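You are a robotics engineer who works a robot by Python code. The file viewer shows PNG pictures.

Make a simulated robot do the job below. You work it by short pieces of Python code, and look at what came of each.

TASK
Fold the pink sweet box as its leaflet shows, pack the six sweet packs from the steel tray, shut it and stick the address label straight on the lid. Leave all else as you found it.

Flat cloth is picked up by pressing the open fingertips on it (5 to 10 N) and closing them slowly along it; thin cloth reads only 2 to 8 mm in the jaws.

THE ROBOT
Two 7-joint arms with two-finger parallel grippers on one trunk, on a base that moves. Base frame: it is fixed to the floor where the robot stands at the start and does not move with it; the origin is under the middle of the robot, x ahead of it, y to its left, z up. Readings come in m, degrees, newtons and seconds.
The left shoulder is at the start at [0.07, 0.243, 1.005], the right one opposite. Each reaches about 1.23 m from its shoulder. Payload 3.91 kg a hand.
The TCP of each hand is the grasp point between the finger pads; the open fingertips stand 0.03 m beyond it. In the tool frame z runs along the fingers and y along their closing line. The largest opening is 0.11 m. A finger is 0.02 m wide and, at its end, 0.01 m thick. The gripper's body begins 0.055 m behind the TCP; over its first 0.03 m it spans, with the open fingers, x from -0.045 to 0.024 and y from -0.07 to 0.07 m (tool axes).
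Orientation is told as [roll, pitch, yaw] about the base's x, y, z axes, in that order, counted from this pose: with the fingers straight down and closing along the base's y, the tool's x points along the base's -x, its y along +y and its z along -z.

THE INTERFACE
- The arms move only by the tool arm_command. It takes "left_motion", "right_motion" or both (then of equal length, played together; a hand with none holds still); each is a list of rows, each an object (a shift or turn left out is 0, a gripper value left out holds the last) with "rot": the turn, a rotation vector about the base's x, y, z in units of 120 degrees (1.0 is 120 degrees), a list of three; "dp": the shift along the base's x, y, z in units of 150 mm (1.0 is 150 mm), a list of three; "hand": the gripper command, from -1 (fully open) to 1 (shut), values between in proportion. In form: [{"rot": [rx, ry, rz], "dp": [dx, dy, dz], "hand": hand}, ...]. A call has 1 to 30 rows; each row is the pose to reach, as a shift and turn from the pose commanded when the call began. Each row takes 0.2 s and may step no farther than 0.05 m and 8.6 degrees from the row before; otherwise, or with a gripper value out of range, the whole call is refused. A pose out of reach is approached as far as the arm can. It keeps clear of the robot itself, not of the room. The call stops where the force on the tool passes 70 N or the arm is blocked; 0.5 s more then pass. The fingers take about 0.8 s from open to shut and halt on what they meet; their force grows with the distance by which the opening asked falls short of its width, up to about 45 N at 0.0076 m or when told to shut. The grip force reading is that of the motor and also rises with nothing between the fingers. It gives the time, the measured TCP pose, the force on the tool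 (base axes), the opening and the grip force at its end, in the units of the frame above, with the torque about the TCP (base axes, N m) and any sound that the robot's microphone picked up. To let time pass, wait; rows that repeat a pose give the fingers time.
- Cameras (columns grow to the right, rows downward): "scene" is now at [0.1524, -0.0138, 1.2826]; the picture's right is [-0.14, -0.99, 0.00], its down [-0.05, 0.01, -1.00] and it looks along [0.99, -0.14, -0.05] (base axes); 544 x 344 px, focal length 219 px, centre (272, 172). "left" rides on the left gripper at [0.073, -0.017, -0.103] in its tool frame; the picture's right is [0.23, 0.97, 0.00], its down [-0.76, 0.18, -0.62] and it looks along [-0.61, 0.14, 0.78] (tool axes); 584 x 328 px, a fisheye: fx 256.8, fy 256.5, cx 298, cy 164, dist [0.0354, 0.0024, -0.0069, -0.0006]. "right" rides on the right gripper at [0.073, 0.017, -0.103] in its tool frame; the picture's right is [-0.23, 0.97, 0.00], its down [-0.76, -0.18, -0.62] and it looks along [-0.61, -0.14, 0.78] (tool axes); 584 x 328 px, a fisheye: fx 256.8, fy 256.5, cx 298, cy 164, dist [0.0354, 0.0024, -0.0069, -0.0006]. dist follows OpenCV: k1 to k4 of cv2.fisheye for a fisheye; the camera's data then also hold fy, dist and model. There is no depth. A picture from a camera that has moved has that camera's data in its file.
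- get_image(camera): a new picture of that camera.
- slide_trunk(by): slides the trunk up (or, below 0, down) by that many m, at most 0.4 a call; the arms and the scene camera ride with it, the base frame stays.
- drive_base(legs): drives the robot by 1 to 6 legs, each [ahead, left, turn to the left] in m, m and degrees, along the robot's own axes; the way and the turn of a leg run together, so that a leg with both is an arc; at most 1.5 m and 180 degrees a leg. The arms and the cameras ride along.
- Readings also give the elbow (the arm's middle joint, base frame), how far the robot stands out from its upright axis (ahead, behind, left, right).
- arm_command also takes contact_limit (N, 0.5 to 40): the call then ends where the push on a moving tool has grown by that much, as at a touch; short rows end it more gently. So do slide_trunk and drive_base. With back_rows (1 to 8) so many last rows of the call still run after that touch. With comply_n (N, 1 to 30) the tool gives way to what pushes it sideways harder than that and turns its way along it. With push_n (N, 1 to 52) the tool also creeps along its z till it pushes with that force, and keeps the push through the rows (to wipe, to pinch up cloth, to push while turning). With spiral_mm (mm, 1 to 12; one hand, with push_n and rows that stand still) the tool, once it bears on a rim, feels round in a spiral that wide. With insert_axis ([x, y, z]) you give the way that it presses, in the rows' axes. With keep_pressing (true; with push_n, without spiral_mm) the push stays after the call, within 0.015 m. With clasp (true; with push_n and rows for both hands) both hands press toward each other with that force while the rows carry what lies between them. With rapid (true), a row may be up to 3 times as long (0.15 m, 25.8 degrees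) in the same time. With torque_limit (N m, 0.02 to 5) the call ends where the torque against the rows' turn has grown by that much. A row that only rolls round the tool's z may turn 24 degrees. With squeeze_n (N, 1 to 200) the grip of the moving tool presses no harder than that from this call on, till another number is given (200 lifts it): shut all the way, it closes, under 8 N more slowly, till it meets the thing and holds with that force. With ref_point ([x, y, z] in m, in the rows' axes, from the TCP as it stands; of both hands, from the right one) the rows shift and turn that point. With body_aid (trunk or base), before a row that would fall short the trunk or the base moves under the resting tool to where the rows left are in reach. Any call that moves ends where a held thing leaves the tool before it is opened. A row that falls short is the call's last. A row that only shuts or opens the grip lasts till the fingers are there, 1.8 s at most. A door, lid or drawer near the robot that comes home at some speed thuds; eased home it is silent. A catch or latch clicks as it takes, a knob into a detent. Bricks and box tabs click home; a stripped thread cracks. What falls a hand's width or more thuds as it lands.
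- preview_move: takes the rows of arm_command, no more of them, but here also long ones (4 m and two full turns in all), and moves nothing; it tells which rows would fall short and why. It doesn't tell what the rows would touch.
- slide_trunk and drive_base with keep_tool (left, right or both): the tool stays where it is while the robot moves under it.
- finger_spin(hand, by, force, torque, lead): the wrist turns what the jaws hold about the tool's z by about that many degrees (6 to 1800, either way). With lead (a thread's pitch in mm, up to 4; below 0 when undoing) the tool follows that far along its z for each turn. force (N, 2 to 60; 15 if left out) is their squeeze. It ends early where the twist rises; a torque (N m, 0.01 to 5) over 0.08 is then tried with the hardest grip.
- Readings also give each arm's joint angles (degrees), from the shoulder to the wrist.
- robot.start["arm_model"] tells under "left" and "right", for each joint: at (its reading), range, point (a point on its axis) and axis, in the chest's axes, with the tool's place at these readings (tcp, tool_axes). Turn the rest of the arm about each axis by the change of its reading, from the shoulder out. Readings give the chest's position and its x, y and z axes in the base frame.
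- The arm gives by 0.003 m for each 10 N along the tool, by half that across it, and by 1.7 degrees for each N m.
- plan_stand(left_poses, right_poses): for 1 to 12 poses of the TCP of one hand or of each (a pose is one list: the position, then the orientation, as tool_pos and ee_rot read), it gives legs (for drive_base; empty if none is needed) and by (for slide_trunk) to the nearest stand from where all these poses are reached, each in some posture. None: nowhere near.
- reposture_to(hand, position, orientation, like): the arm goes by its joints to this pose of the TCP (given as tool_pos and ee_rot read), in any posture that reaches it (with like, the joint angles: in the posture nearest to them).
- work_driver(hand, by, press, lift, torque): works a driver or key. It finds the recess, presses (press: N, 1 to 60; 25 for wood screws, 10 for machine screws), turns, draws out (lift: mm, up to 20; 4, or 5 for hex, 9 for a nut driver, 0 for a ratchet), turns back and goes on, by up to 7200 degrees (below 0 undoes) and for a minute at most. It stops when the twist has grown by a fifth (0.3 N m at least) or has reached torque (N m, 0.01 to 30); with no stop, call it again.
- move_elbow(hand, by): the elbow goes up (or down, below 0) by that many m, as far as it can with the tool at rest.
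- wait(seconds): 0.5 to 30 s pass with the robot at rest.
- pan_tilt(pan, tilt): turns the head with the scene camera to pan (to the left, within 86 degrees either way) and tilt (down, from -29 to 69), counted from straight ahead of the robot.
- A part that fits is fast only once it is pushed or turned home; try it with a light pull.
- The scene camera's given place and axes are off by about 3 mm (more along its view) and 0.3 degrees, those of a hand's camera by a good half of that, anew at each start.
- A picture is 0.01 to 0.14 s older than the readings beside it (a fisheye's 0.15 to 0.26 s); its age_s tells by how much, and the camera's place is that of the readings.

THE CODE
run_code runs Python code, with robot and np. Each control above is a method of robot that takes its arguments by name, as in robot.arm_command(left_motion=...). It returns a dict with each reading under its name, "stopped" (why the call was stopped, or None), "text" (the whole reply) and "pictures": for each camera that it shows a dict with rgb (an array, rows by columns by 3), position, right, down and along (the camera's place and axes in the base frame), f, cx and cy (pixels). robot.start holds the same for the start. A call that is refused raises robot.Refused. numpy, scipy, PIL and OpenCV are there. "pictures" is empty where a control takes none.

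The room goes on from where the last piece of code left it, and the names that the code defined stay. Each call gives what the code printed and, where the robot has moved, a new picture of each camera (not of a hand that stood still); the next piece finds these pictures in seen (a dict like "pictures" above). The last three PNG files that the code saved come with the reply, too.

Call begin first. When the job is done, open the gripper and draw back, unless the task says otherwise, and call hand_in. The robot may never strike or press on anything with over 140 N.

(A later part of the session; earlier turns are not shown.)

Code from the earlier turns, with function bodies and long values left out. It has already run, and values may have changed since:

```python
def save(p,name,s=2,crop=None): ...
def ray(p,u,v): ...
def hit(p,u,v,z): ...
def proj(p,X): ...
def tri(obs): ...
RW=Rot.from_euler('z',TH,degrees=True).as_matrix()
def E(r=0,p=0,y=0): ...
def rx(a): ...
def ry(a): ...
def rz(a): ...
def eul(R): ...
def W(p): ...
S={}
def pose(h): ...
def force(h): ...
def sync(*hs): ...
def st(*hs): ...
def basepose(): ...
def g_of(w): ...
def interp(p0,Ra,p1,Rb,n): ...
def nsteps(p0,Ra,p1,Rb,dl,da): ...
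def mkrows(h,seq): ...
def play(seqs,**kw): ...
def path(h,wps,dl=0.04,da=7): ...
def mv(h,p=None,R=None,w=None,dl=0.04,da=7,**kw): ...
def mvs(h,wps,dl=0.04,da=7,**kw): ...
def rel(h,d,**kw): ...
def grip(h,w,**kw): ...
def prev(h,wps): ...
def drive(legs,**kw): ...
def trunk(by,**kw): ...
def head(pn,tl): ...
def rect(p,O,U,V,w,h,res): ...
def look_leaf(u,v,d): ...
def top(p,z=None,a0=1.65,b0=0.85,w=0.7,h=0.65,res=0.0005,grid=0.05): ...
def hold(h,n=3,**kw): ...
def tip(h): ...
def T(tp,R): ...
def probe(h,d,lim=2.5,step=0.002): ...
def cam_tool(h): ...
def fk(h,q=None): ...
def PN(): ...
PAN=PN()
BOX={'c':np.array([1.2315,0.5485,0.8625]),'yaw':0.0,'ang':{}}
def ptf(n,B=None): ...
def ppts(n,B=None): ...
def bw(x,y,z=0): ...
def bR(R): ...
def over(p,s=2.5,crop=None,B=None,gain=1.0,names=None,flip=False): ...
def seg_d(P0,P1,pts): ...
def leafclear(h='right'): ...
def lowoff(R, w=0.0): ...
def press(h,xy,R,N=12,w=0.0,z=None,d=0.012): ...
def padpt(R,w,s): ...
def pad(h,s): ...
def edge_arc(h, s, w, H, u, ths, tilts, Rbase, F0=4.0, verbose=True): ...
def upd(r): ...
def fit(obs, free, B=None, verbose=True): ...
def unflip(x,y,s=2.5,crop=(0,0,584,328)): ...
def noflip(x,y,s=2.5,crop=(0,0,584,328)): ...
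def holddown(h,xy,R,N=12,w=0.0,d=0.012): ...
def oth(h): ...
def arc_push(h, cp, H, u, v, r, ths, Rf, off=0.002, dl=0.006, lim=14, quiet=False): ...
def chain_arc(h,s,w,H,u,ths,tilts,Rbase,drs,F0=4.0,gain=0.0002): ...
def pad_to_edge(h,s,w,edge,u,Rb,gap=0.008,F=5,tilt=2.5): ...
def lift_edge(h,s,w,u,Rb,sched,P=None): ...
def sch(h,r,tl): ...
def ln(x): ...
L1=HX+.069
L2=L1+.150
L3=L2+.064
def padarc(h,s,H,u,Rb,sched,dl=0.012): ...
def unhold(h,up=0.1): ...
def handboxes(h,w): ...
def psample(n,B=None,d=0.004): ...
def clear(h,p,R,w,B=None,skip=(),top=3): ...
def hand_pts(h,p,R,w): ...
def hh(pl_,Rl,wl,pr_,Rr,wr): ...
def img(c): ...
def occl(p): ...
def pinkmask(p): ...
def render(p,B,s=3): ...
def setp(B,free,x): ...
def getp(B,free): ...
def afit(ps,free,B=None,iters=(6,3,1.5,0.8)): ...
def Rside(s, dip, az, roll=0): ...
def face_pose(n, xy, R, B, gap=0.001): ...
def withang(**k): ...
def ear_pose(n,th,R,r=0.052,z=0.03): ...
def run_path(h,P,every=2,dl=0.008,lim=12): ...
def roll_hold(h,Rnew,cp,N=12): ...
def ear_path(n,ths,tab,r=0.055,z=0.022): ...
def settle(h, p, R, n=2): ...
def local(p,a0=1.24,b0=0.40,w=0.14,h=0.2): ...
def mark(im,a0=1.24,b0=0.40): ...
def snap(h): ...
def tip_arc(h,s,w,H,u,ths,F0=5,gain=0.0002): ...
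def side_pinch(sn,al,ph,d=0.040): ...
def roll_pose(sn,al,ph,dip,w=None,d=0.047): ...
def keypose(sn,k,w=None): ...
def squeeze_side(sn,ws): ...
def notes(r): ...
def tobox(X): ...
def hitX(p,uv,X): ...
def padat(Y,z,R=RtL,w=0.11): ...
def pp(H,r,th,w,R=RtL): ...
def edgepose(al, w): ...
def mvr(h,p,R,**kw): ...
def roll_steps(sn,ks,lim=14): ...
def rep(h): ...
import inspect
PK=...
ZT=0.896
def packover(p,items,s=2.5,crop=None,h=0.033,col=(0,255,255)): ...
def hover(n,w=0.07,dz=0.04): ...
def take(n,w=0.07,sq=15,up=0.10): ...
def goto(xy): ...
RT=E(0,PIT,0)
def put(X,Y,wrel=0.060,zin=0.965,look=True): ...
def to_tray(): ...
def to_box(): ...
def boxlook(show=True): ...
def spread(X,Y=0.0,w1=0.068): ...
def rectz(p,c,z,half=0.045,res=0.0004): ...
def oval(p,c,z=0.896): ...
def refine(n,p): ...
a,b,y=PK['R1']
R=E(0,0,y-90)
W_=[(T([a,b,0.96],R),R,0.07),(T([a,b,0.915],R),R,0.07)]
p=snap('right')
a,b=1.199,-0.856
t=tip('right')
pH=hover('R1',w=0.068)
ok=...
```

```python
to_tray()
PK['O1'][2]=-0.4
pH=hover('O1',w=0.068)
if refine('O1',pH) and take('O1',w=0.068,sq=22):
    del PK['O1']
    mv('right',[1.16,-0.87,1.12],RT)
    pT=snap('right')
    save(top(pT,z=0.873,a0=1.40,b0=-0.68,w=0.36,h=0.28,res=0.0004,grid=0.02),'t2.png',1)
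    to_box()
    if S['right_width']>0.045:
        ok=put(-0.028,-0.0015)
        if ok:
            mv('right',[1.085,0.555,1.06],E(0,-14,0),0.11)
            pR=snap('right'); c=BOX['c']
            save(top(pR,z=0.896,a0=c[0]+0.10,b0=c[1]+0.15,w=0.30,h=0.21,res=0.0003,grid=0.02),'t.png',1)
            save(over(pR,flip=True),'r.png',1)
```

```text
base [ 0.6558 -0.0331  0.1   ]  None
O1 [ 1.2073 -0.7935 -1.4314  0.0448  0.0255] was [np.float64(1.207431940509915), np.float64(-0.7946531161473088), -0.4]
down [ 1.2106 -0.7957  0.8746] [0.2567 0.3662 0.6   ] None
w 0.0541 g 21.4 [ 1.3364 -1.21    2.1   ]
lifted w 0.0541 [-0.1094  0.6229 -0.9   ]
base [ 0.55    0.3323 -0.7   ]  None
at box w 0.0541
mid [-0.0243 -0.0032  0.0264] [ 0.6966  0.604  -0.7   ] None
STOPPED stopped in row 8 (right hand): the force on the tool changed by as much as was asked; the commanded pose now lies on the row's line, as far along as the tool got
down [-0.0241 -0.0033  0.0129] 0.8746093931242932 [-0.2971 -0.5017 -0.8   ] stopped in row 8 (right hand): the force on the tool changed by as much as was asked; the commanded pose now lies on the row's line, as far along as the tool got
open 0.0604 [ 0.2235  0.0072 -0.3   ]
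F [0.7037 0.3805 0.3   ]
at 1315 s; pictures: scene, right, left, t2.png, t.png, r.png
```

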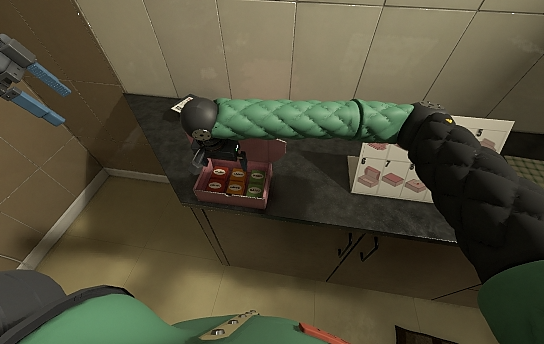

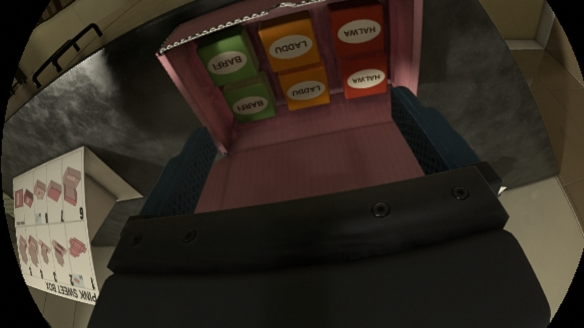

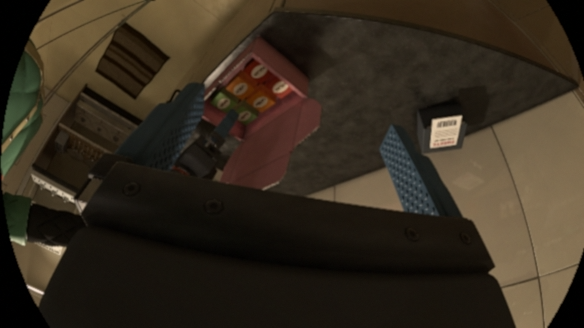

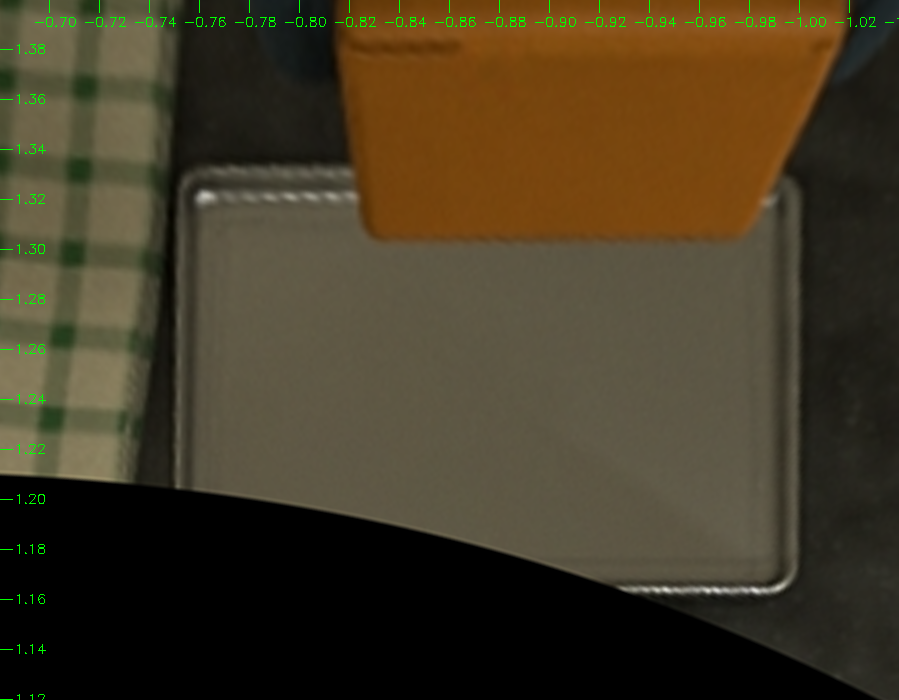

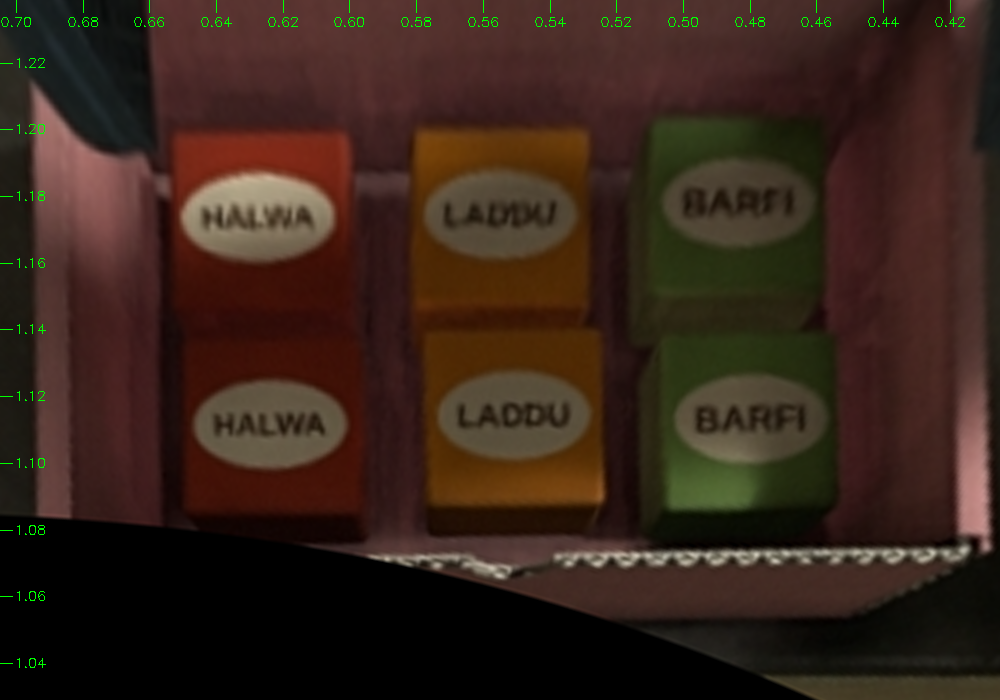

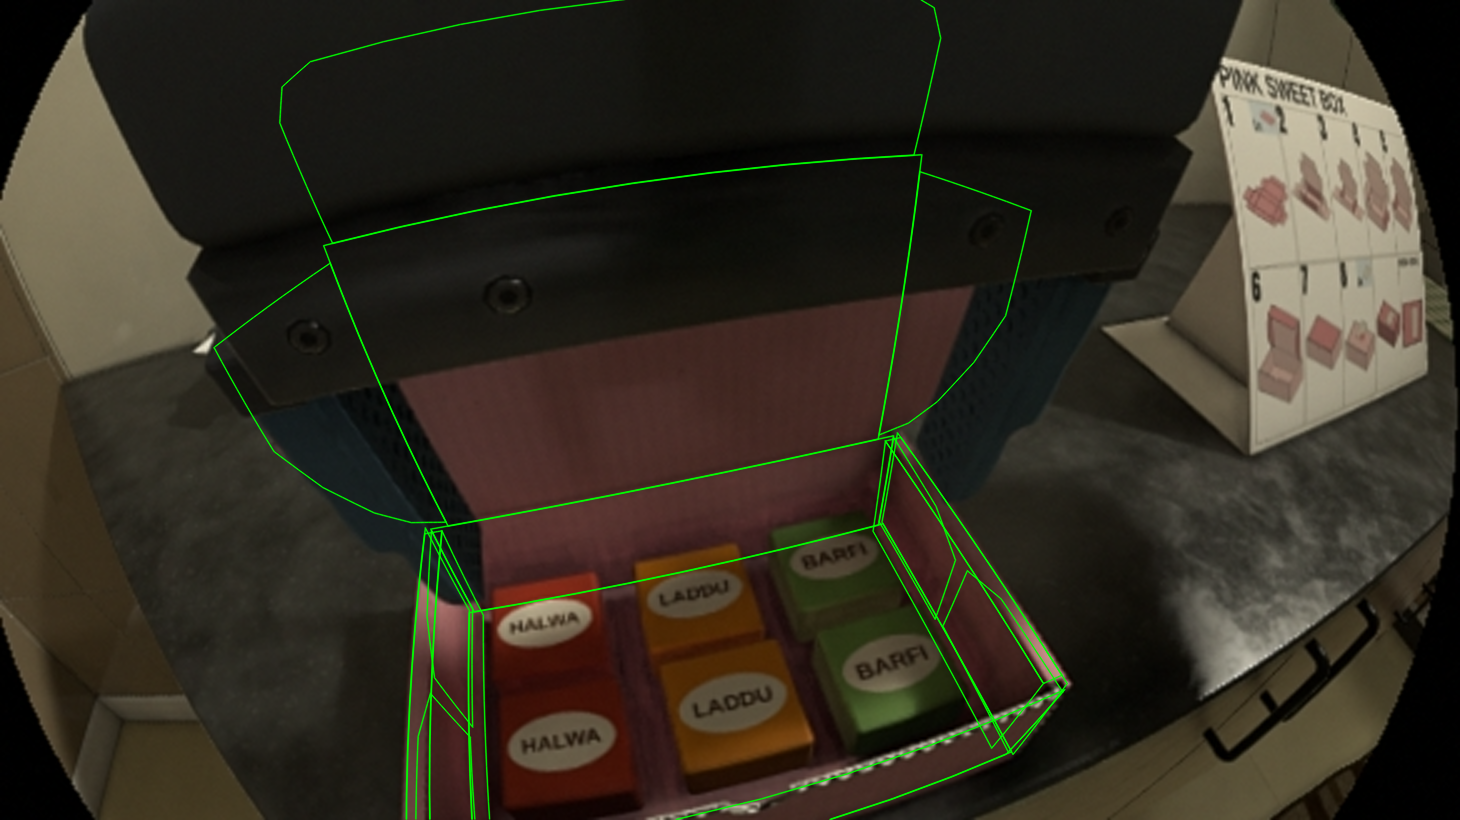

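```python
mv('right',[1.03,0.45,1.12],E(0,-25,10),0.11)
grip('right',0.11,squeeze_n=200)
goto([0.50,0.345]); st()
head(12,42)
W_=[([1.02,0.30,1.12],E(0,-55,50),0.11)]; prev('right',W_); mvs('right',W_)
W_=[([1.13,0.86,1.14],E(0,-55,-85),0.11)]; prev('left',W_); mvs('left',W_)
pR=snap('right'); pL=snap('left'); pS=img('scene')
save(over(pR,flip=True),'r.png',1); save(over(pL,flip=True),'l.png',1); save(over(pS,s=5,crop=(150,100,350,260)),'s.png',1)
st()
for n in('lid','tuck','dustL'): print(n,PAN[n])
print(L1,L2,L3)
```

```text
base [0.4998 0.3469 0.2   ]  None
left p [0.961  0.8929 1.2798] rpy [  0.  -18.2 -54.8] F [ 0.1 -0.6  0.9] w 0.1098 g 0.0 q [113.7, 103.5, -92.7, 130.1, 107.0, -92.6, -25.2]
right p [0.9796 0.4684 1.1226] rpy [  0.  -25.5  10.9] F [-0.3  0.8 -0.8] w 0.1097 g 0.0 q [84.2, 16.3, -90.9, 134.7, 59.3, -99.1, 105.0]
right hand would fall short: row 1 (row 1: joint 4 at its end (1 is at the shoulder); short by 0.086 m and 24.0 degrees; the last pose is in reach with the trunk moved by 0.1 m; with body_aid the robot looks for a place from which the rows are in reach)
>> right hand out of reach, approached as far as the arm can: row 4 (row 4: joint 4 at its end (1 is at the shoulder); short by 0.013 m and 4.0 degrees)
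every row is in reach
left p [1.1316 0.8601 1.1412] rpy [  0.1 -54.9 -85. ] F [-0.6 -0.1  0.3] w 0.1098 g 0.1 q [101.0, 88.0, -109.4, 106.0, 143.0, -66.1, -83.6]
right p [1.0038 0.3838 1.1197] rpy [  3.6 -39.9  28.2] F [-0.1 -0.  -0.6] w 0.1097 g 0.1 q [84.8, 33.8, -95.5, 144.8, 40.7, -81.1, 85.4]
lid ('back', (0.14550000000000002, 0), (1, 0), [(0.14550000000000002, -0.1095), (0.2955, -0.1095), (0.2955, 0.1095), (0.14550000000000002, 0.1095)])
tuck ('lid', (0.2955, 0), (1, 0), [(0.2955, -0.106), (0.34349999999999997, -0.106), (0.3545, -0.101), (0.3595, -0.09), (0.3595, 0.09), (0.3545, 0.101), (0.34349999999999997, 0.106), (0.2955, 0.106)])
dustL ('lid', (0, 0.1095), (0, 1), [(0.14850000000000002, 0.1095), (0.15250000000000002, 0.126), (0.1635, 0.141), (0.18550000000000003, 0.158), (0.21150000000000002, 0.1705), (0.2675, 0.1705), (0.2885, 0.1095)])
0.14550000000000002 0.2955 0.3595
at 1326 s; pictures: scene, right, left, r.png, l.png, s.png
```

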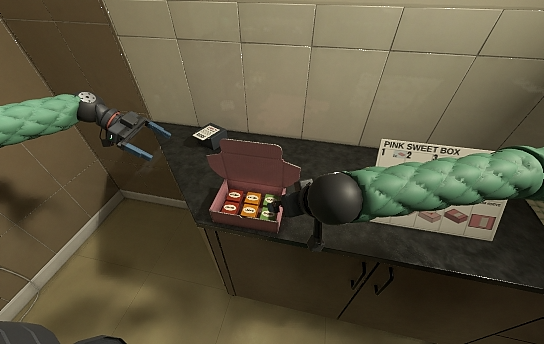

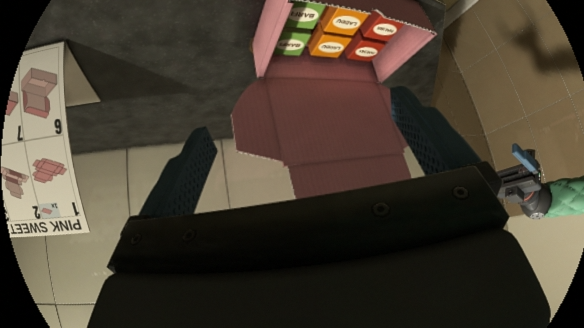

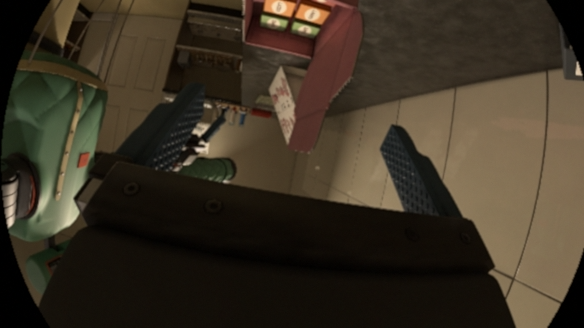

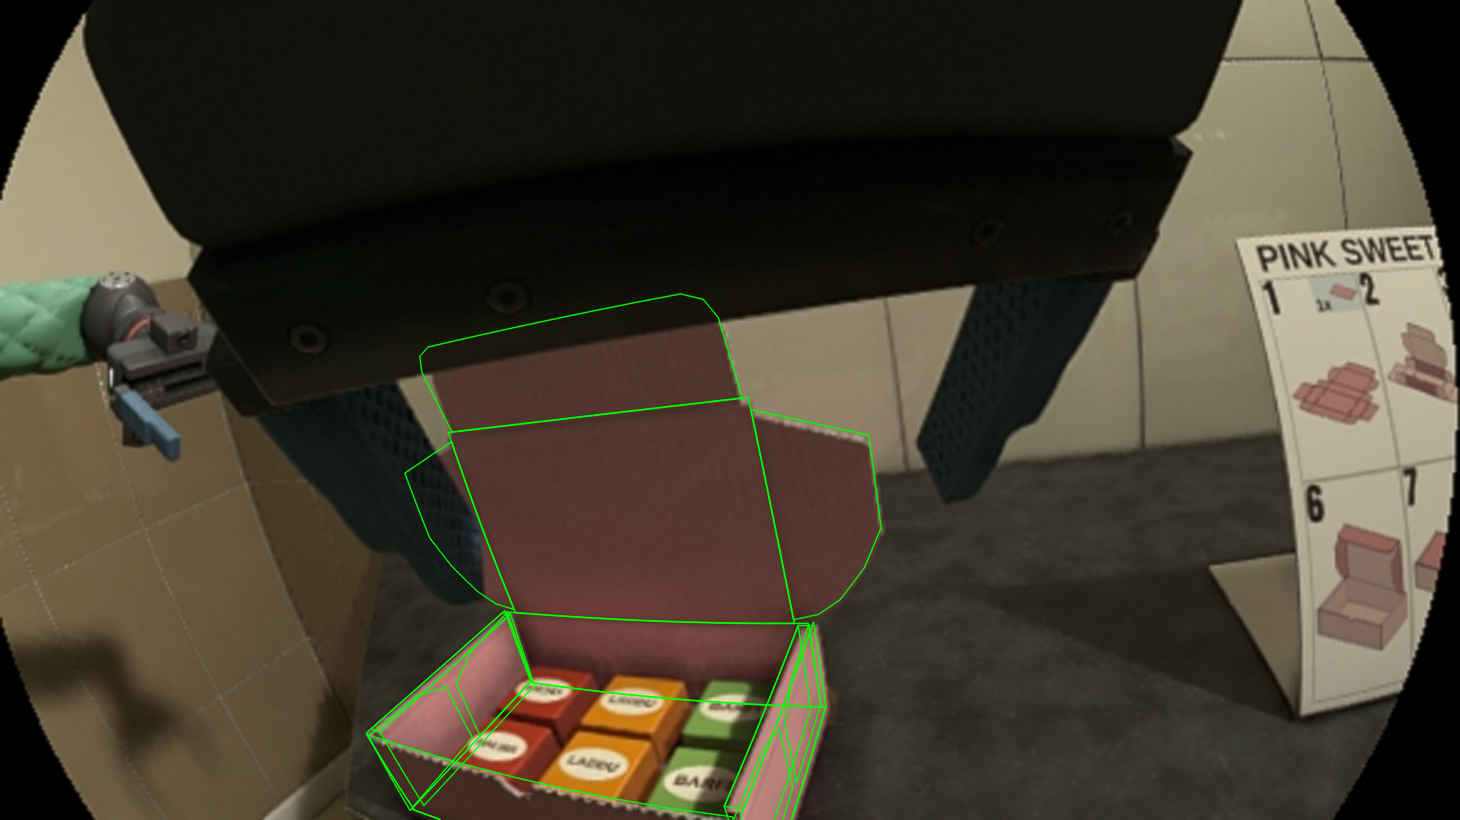

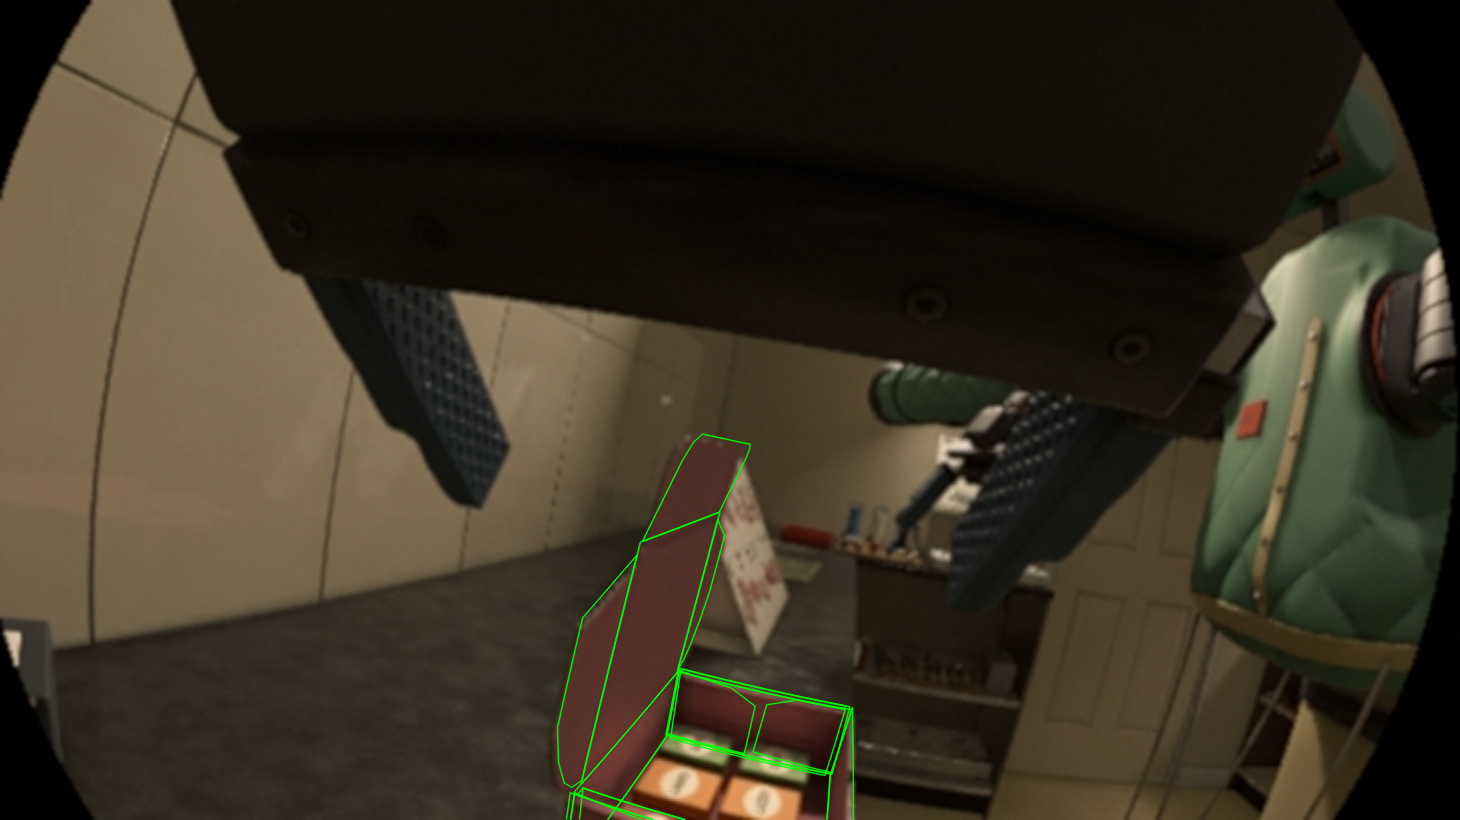

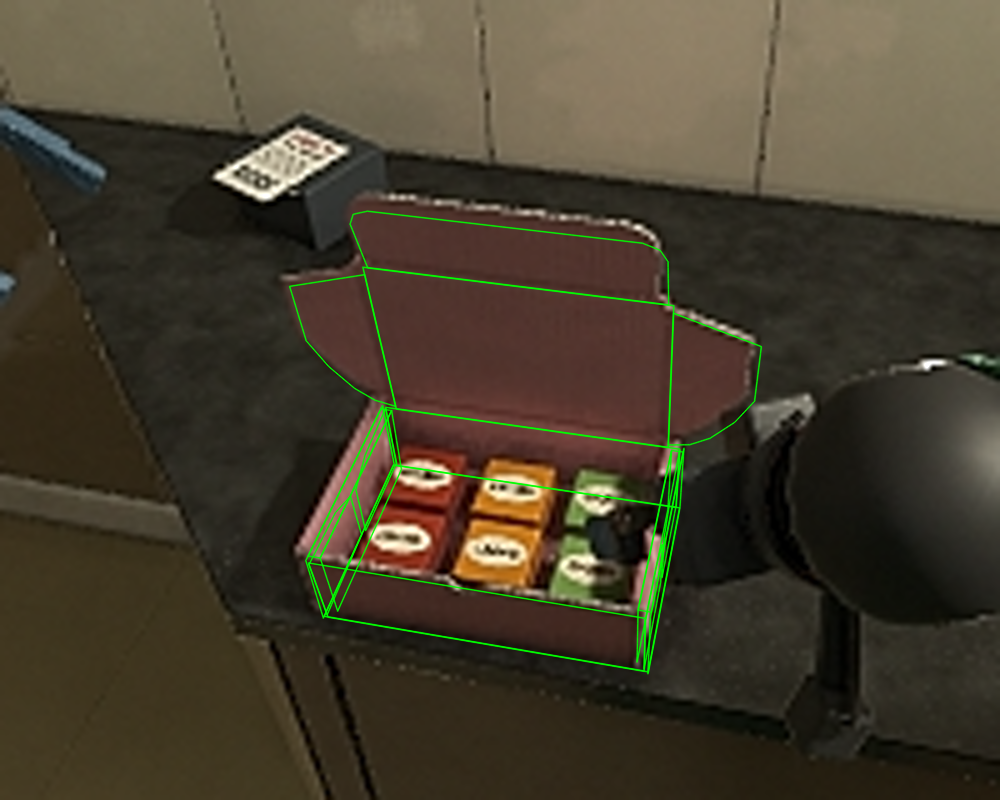

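```python
BOX['ang']['tuck']=7; BOX['ang']['dustL']=0; BOX['ang']['dustR']=0
print(ptf('dustL'))
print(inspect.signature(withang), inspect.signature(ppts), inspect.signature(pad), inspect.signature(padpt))
def dust_pose(s,phi,B0=None,dip=45,r=0.028,h=0.085,back=0.0):
    n='dustL' if s>0 else 'dustR'
    B=withang(**{n:phi}) if B0 is None else dict(B0,ang=dict(B0['ang'],**{n:phi}))
    Rp,t=ptf(n,B)
    eu=Rp[:,0]; er=s*Rp[:,1]
    z=-er*np.cos(np.radians(dip))-eu*np.sin(np.radians(dip))
    x=er*np.sin(np.radians(dip))-eu*np.cos(np.radians(dip))
    R=np.stack([x,np.cross(z,x),z],1)
    tp=Rp@np.array([L1+h,s*(0.1095+r),0])+t-back*z
    return T(tp,R),R,B
for s,hn in((1,'left'),(-1,'right')):
    for phi in (0,45,90,125):
        p,R,B=dust_pose(s,phi)
        print(hn,phi,p,eul(R),clear(hn,p,R,0.002,B,skip=('dustL' if s>0 else 'dustR',)))
prev('left',[(*dust_pose(1,0,back=0.07)[:2],None)]+[(*dust_pose(1,a)[:2],None) for a in range(0,126,25)])
```

```text
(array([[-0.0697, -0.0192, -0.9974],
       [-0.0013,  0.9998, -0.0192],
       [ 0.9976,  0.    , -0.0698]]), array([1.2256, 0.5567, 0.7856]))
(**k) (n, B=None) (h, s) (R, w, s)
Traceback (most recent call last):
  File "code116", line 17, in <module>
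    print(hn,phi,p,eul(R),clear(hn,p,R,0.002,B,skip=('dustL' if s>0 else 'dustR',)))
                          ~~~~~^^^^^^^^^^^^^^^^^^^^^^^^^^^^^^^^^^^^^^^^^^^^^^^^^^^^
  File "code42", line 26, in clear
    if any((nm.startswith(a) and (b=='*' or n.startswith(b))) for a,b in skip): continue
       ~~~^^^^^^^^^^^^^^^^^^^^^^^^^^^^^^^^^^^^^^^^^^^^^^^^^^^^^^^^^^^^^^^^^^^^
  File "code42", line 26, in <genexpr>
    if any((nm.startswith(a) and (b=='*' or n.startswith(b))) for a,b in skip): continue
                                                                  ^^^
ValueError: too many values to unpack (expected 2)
at 1326 s; pictures: none, as the robot has not moved
```

```python
for s,hn in((1,'left'),(-1,'right')):
    dn='dustL' if s>0 else 'dustR'
    for phi in (0,45,90,125):
        p,R,B=dust_pose(s,phi)
        print(hn,phi,p,eul(R),clear(hn,p,R,0.002,B,skip=[('tip',dn),('fing',dn)]))
prev('left',[(*dust_pose(1,0,back=0.07)[:2],None)]+[(*dust_pose(1,a)[:2],None) for a in range(0,126,25)])
print(S['left_joint angles'],[ (j['range']) for j in robot.start['arm_model']['left']['joints']] if 'joints' in robot.start['arm_model']['left'] else robot.start['arm_model']['left'])
```

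```text
left 0 [1.205  0.715  1.0367] [  5.6477 -44.8606 -92.8903] [(21, 'tip-1', 'lid'), (21, 'tip+1', 'lid'), (36, 'body', 'dustL')]
left 45 [1.1706 0.6999 1.0342] [  4.2073 -47.7538 -46.9472] [(21, 'tip-1', 'lid'), (21, 'tip+1', 'lid'), (36, 'body', 'dustL')]
left 90 [1.1569 0.6649 1.0332] [  0.  -49.    1.1] [(21, 'tip-1', 'lid'), (21, 'tip+1', 'lid'), (36, 'body', 'dustL')]
left 125 [1.1663 0.6368 1.0338] [ -3.4432 -48.2269  38.6037] [(2, 'body', 'tuck'), (11, 'tip-1', 'lid'), (18, 'tip+1', 'lid')]
right 0 [1.2111 0.3976 1.0367] [ -5.6477 -44.8606  95.0903] [(21, 'tip+1', 'lid'), (21, 'tip-1', 'lid'), (36, 'body', 'dustR')]
right 45 [1.1761 0.4114 1.0342] [ -4.2073 -47.7538  49.1472] [(21, 'tip-1', 'lid'), (21, 'tip+1', 'lid'), (36, 'body', 'dustR')]
right 90 [1.1611 0.4459 1.0332] [ -0.  -49.    1.1] [(21, 'tip+1', 'lid'), (21, 'tip-1', 'lid'), (36, 'body', 'dustR')]
right 125 [1.1694 0.4743 1.0338] [  3.4432 -48.2269 -36.4037] [(2, 'body', 'tuck'), (11, 'tip+1', 'lid'), (18, 'tip-1', 'lid')]
every row is in reach
[101.0, 88.0, -109.4, 106.0, 143.0, -66.1, -83.6] {'at': [88.82, 49.19, -62.77, 105.23, 96.12, -115.32, 57.2], 'range': [[-66.0, 170.0], [-23.0, 147.0], [-147.0, 147.0], [2.0, 144.0], [-164.0, 164.0], [-115.0, 115.0], [-172.0, 172.0]], 'point': [[0.0603, 0.1566, 0.0012], [0.0603, 0.2432, 0.0012], [0.1664, 0.366, -0.0001], [0.4389, 0.6309, 0.0137], [0.546, 0.5311, 0.0876], [0.7098, 0.2733, 0.2358], [0.7108, 0.2733, 0.1808]], 'axis': [[0.0, -1.0, 0.0007], [0.011, 0.0007, 0.9999], [-0.6535, -0.7568, 0.0077], [0.3365, -0.2997, -0.8927], [-0.4824, 0.7593, -0.4367], [-0.84, -0.5424, -0.0151], [-0.0181, 0.0002, 0.9998]], 'slides': [False, False, False, False, False, False, False], 'tcp': [0.7132, 0.2733, 0.0458], 'tool_axes': [[-0.9998, -0.0008, -0.0181], [-0.0008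, 1.0, -0.0002], [0.0181, -0.0002, -0.9998]]}
at 1326 s; pictures: scene
```

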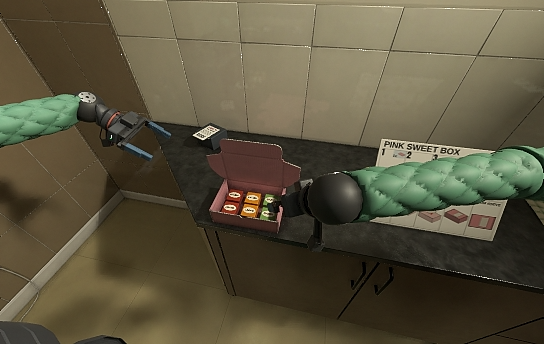

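```python
for dip in (25,30,35):
    for phi in (0,90,128):
        p,R,B=dust_pose(1,phi,dip=dip,h=0.088)
        print(dip,phi,clear('left',p,R,0.002,B,skip=[('tip','dustL'),('fing','dustL')]))
    prev('left',[(*dust_pose(1,0,back=0.07,dip=dip)[:2],None)]+[(*dust_pose(1,a,dip=dip)[:2],None) for a in (0,30,60,90,110,128)])
sync('right'); sync('left')
W_=[([1.08,0.36,1.16],E(0,-40,35),0.11),([1.13,0.30,1.16],E(0,-45,75),0.11)]; prev('right',W_); mvs('right',W_)
DIP=30
p,R,B=dust_pose(1,0,back=0.06,dip=DIP,h=0.088)
mv('left',p,R,0.04); settle('left',p,R)
st(); print(leafclear('right'))
pR=snap('right'); pL=snap('left')
save(over(pR,flip=True),'r.png',1); save(over(pL,flip=True),'l.png',1)
```

```text
25 0 [(24, 'tip-1', 'lid'), (24, 'tip+1', 'lid'), (41, 'body', 'dustL')]
25 90 [(24, 'tip-1', 'lid'), (24, 'tip+1', 'lid'), (41, 'body', 'dustL')]
25 128 [(12, 'tip-1', 'lid'), (19, 'tip+1', 'lid'), (22, 'body', 'tuck')]
every row is in reach
30 0 [(23, 'tip-1', 'lid'), (23, 'tip+1', 'lid'), (39, 'body', 'dustL')]
30 90 [(23, 'tip-1', 'lid'), (23, 'tip+1', 'lid'), (39, 'body', 'dustL')]
30 128 [(11, 'tip-1', 'lid'), (16, 'body', 'tuck'), (19, 'tip+1', 'lid')]
every row is in reach
35 0 [(22, 'tip+1', 'lid'), (22, 'tip-1', 'lid'), (38, 'body', 'dustL')]
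35 90 [(22, 'tip-1', 'lid'), (22, 'tip+1', 'lid'), (38, 'body', 'dustL')]
35 128 [(9, 'body', 'tuck'), (11, 'tip-1', 'lid'), (18, 'tip+1', 'lid')]
every row is in reach
every row is in reach
left p [1.2035 0.7733 1.0642] rpy [  7.2 -59.8 -95.2] F [-0.1  0.3  0.2] w 0.0404 g 0.1 q [91.4, 75.2, -110.9, 100.2, 153.0, -56.1, -98.8]
right p [1.1279 0.2982 1.1592] rpy [ -0.3 -45.2  75. ] F [ 0.   0.4 -0.2] w 0.1097 g 0.0 q [91.5, 53.2, -97.4, 129.1, 85.0, -39.3, 1.8]
0.267
at 1335 s; pictures: scene, right, left, r.png, l.png
```

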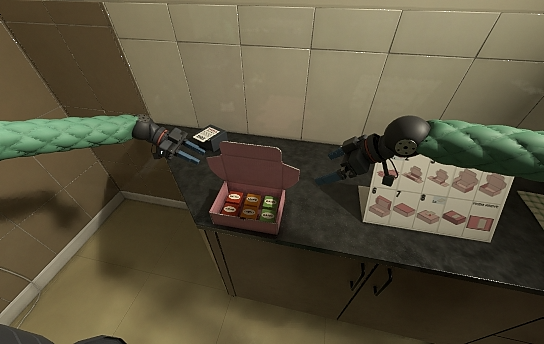

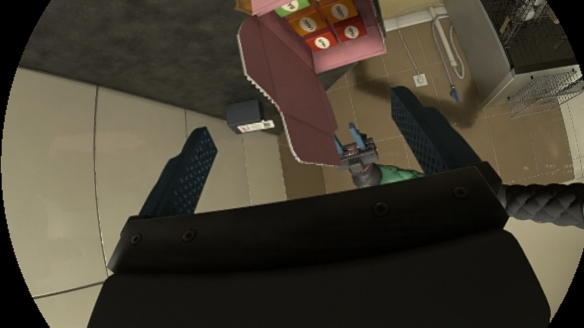

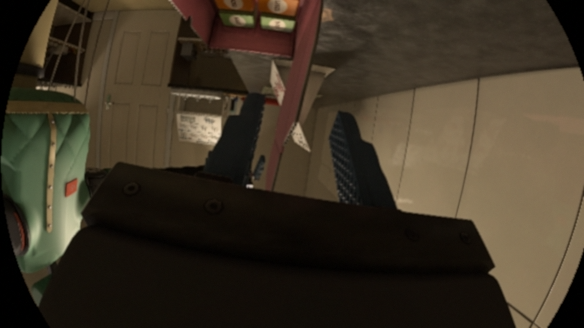

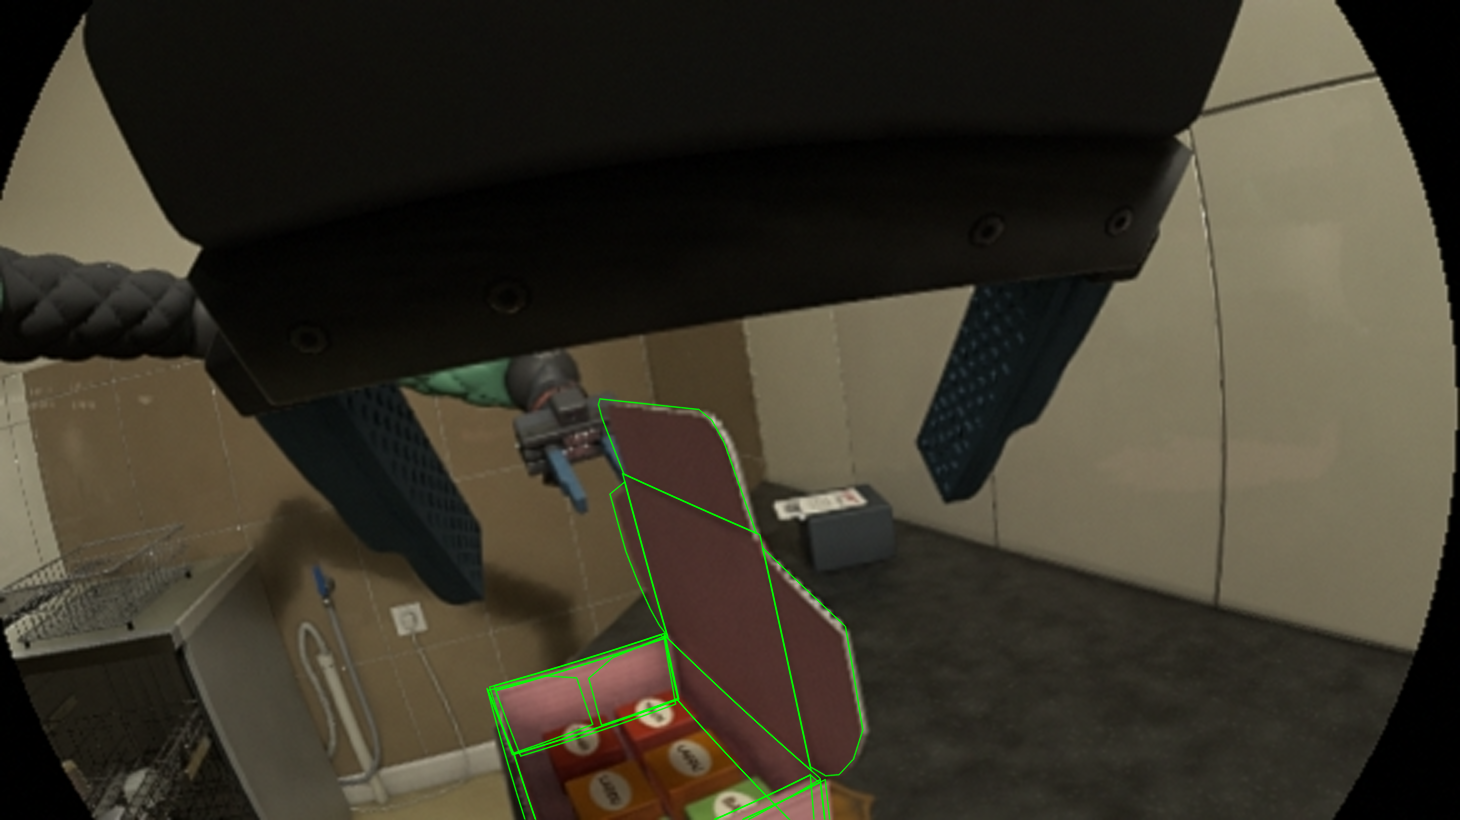

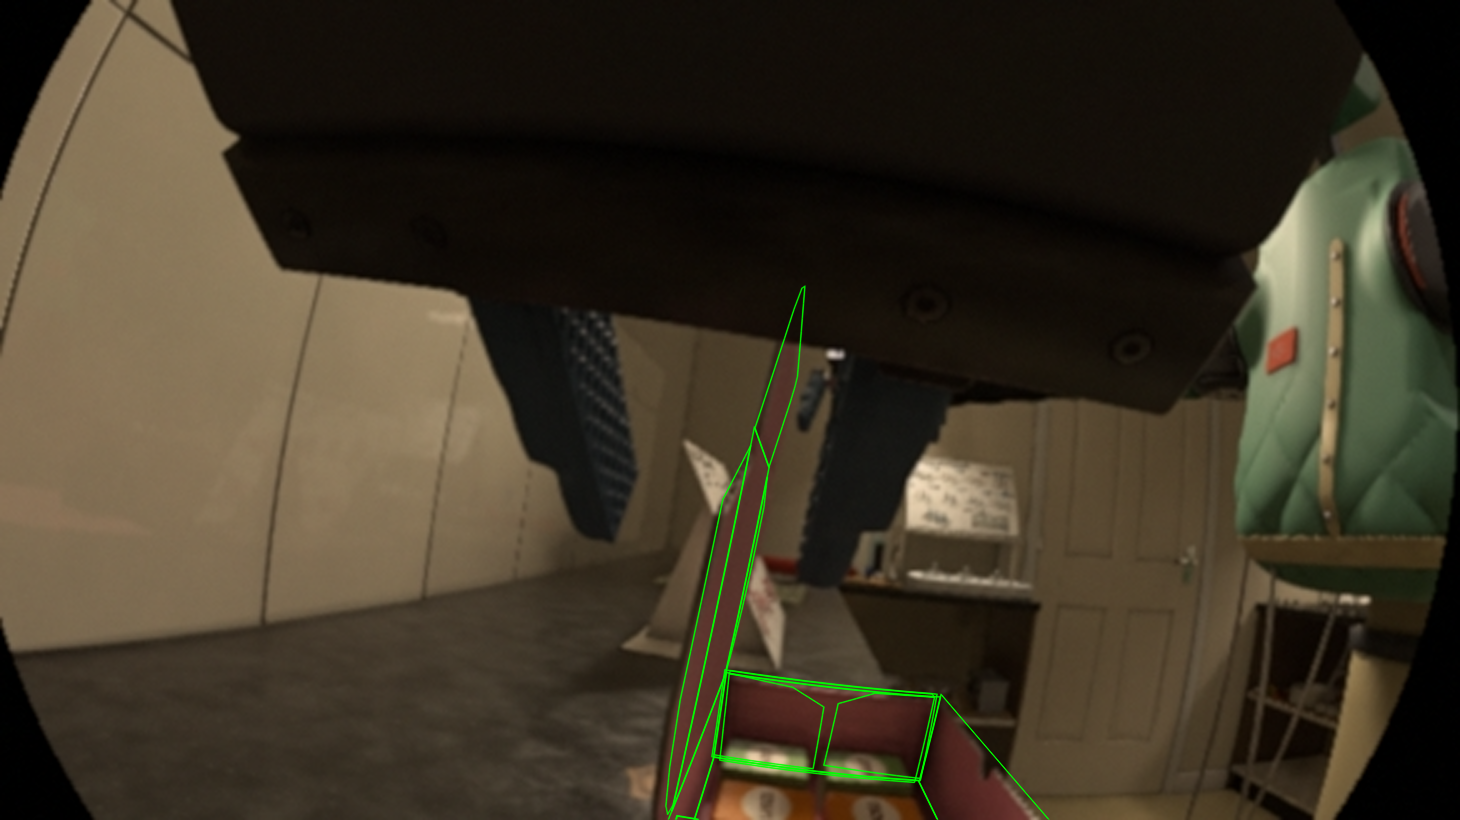

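```python
def torque(h): return RW.T@np.array(S[h+'_ft_torque'])
def dust_turn(s,angs,step=5,**kw):
    hn='left' if s>0 else 'right'
    for a0,a1 in zip(angs[:-1],angs[1:]):
        n=max(1,int(np.ceil(abs(a1-a0)/step)))
        W_=[(*dust_pose(s,a,dip=DIP,h=0.088)[:2],None) for a in np.linspace(a0,a1,n+1)[1:]]
        mvs(hn,W_+[W_[-1]]*0,**kw); 
        if S['stopped']: print('stop',S['stopped']); return False
        hold(hn,3)
        F=force(hn); print(a1,'F',F.round(1),'Tq',torque(hn).round(2),'w',S[hn+'_width'])
        if np.linalg.norm(F)>15: print('high force'); return False
    return True
p,R,B=dust_pose(1,0,dip=DIP,h=0.088)
mv('left',p+[0.001,0,0],R,0.03,dl=0.008,contact_limit=3); print(S['stopped'])
settle('left',p+[0.001,0,0],R)
grip('left',0.012); grip('left',0.0,squeeze_n=30); hold('left',3)
print(S['left_width'],S['left_grip_force'],force('left'),torque('left'))
ok=dust_turn(1,[0,20,40,60])
pR=img('right'); pL=snap('left'); B=withang(dustL=60)
save(over(pR,B=B,flip=True),'r.png',1); save(over(pL,B=B,flip=True),'l.png',1)
```

```text
None
0.0022 27.8 [ 0.9083 -0.4183  4.    ] [ 0.4798 -0.1726  0.13  ]
20 F [ 0.2 -0.1  0.1] Tq [ 0.02 -0.02 -0.12] w 0.0022
40 F [0.2 0.1 3. ] Tq [-0.01 -0.27 -0.03] w 0.0022
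60 F [-0.1  0.5  0.8] Tq [ 0.05 -0.09 -0.04] w 0.0022
at 1350 s; pictures: scene, left, r.png, l.png
```

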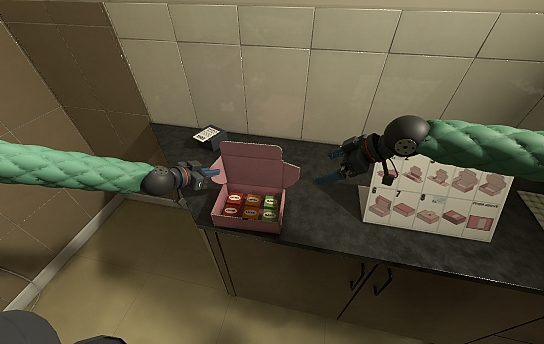

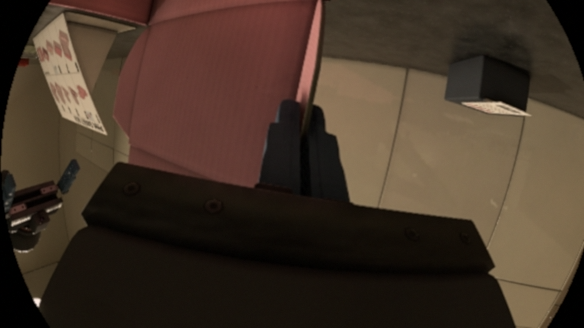

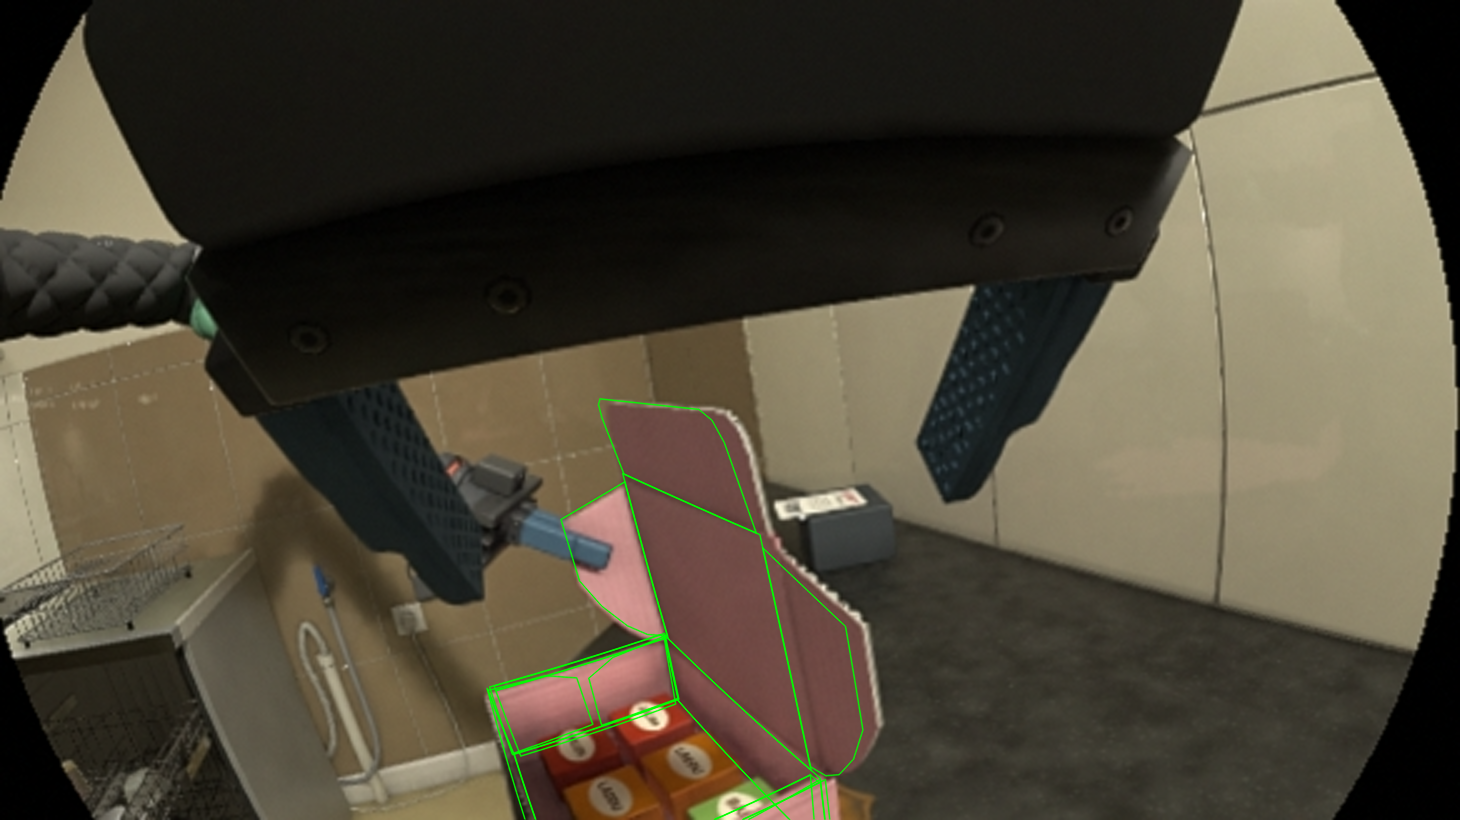

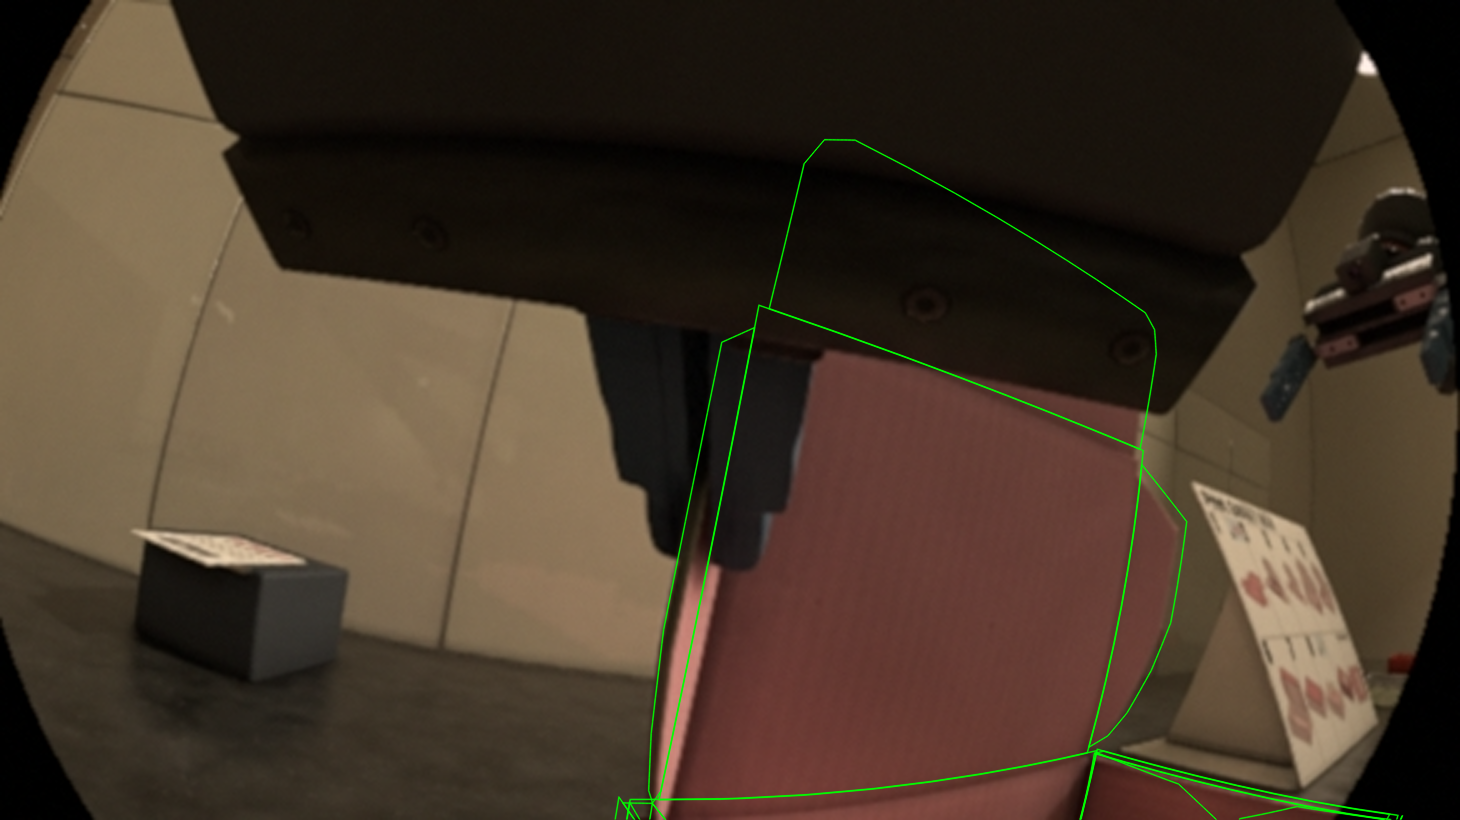

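```python
ok=dust_turn(1,[60,80,100,112,123])
pR=img('right'); save(over(pR,B=withang(dustL=123),flip=True),'r0.png',1)
if ok:
    ok=dust_turn(1,[123,105,92])
    grip('left',0.03); hold('left',4)
pR=img('right'); pL=snap('left'); B=withang(dustL=92)
save(over(pR,B=B,flip=True),'r.png',1); save(over(pL,B=B,flip=True),'l.png',1)
```

```text
>> left hand out of reach, approached as far as the arm can: row 4 (row 4: joint 3, 5 at its end (1 is at the shoulder); short by 0.005 m and 5.0 degrees)
80 F [-0.4  3.   3.8] Tq [ 0.17 -0.26  0.12] w 0.0022
>> left hand out of reach, approached as far as the arm can: row 2 (row 2: joint 3, 5 at its end (1 is at the shoulder); short by 0.006 m and 6.0 degrees)
100 F [-1.6  1.2  9.4] Tq [ 0.31 -0.26  0.05] w 0.0023
>> left hand out of reach, approached as far as the arm can: row 2 (row 2: joint 3, 5 at its end (1 is at the shoulder); short by 0.006 m and 6.0 degrees)
112 F [-2.3  4.3  8.5] Tq [ 0.36 -0.24  0.19] w 0.0023
>> left hand out of reach, approached as far as the arm can: row 1 (row 1: joint 3, 5 at its end (1 is at the shoulder); short by 0.003 m and 3.0 degrees)
123 F [-3.6  3.1  9.9] Tq [ 0.32 -0.34  0.12] w 0.0023
105 F [ 2.6 -0.5  7.9] Tq [ 0.48 -0.58  0.07] w 0.0025
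92 F [ 2.7 -1.6  6.6] Tq [ 0.3  -0.69  0.12] w 0.0031
at 1363 s; pictures: scene, left, r0.png, r.png, l.png
```

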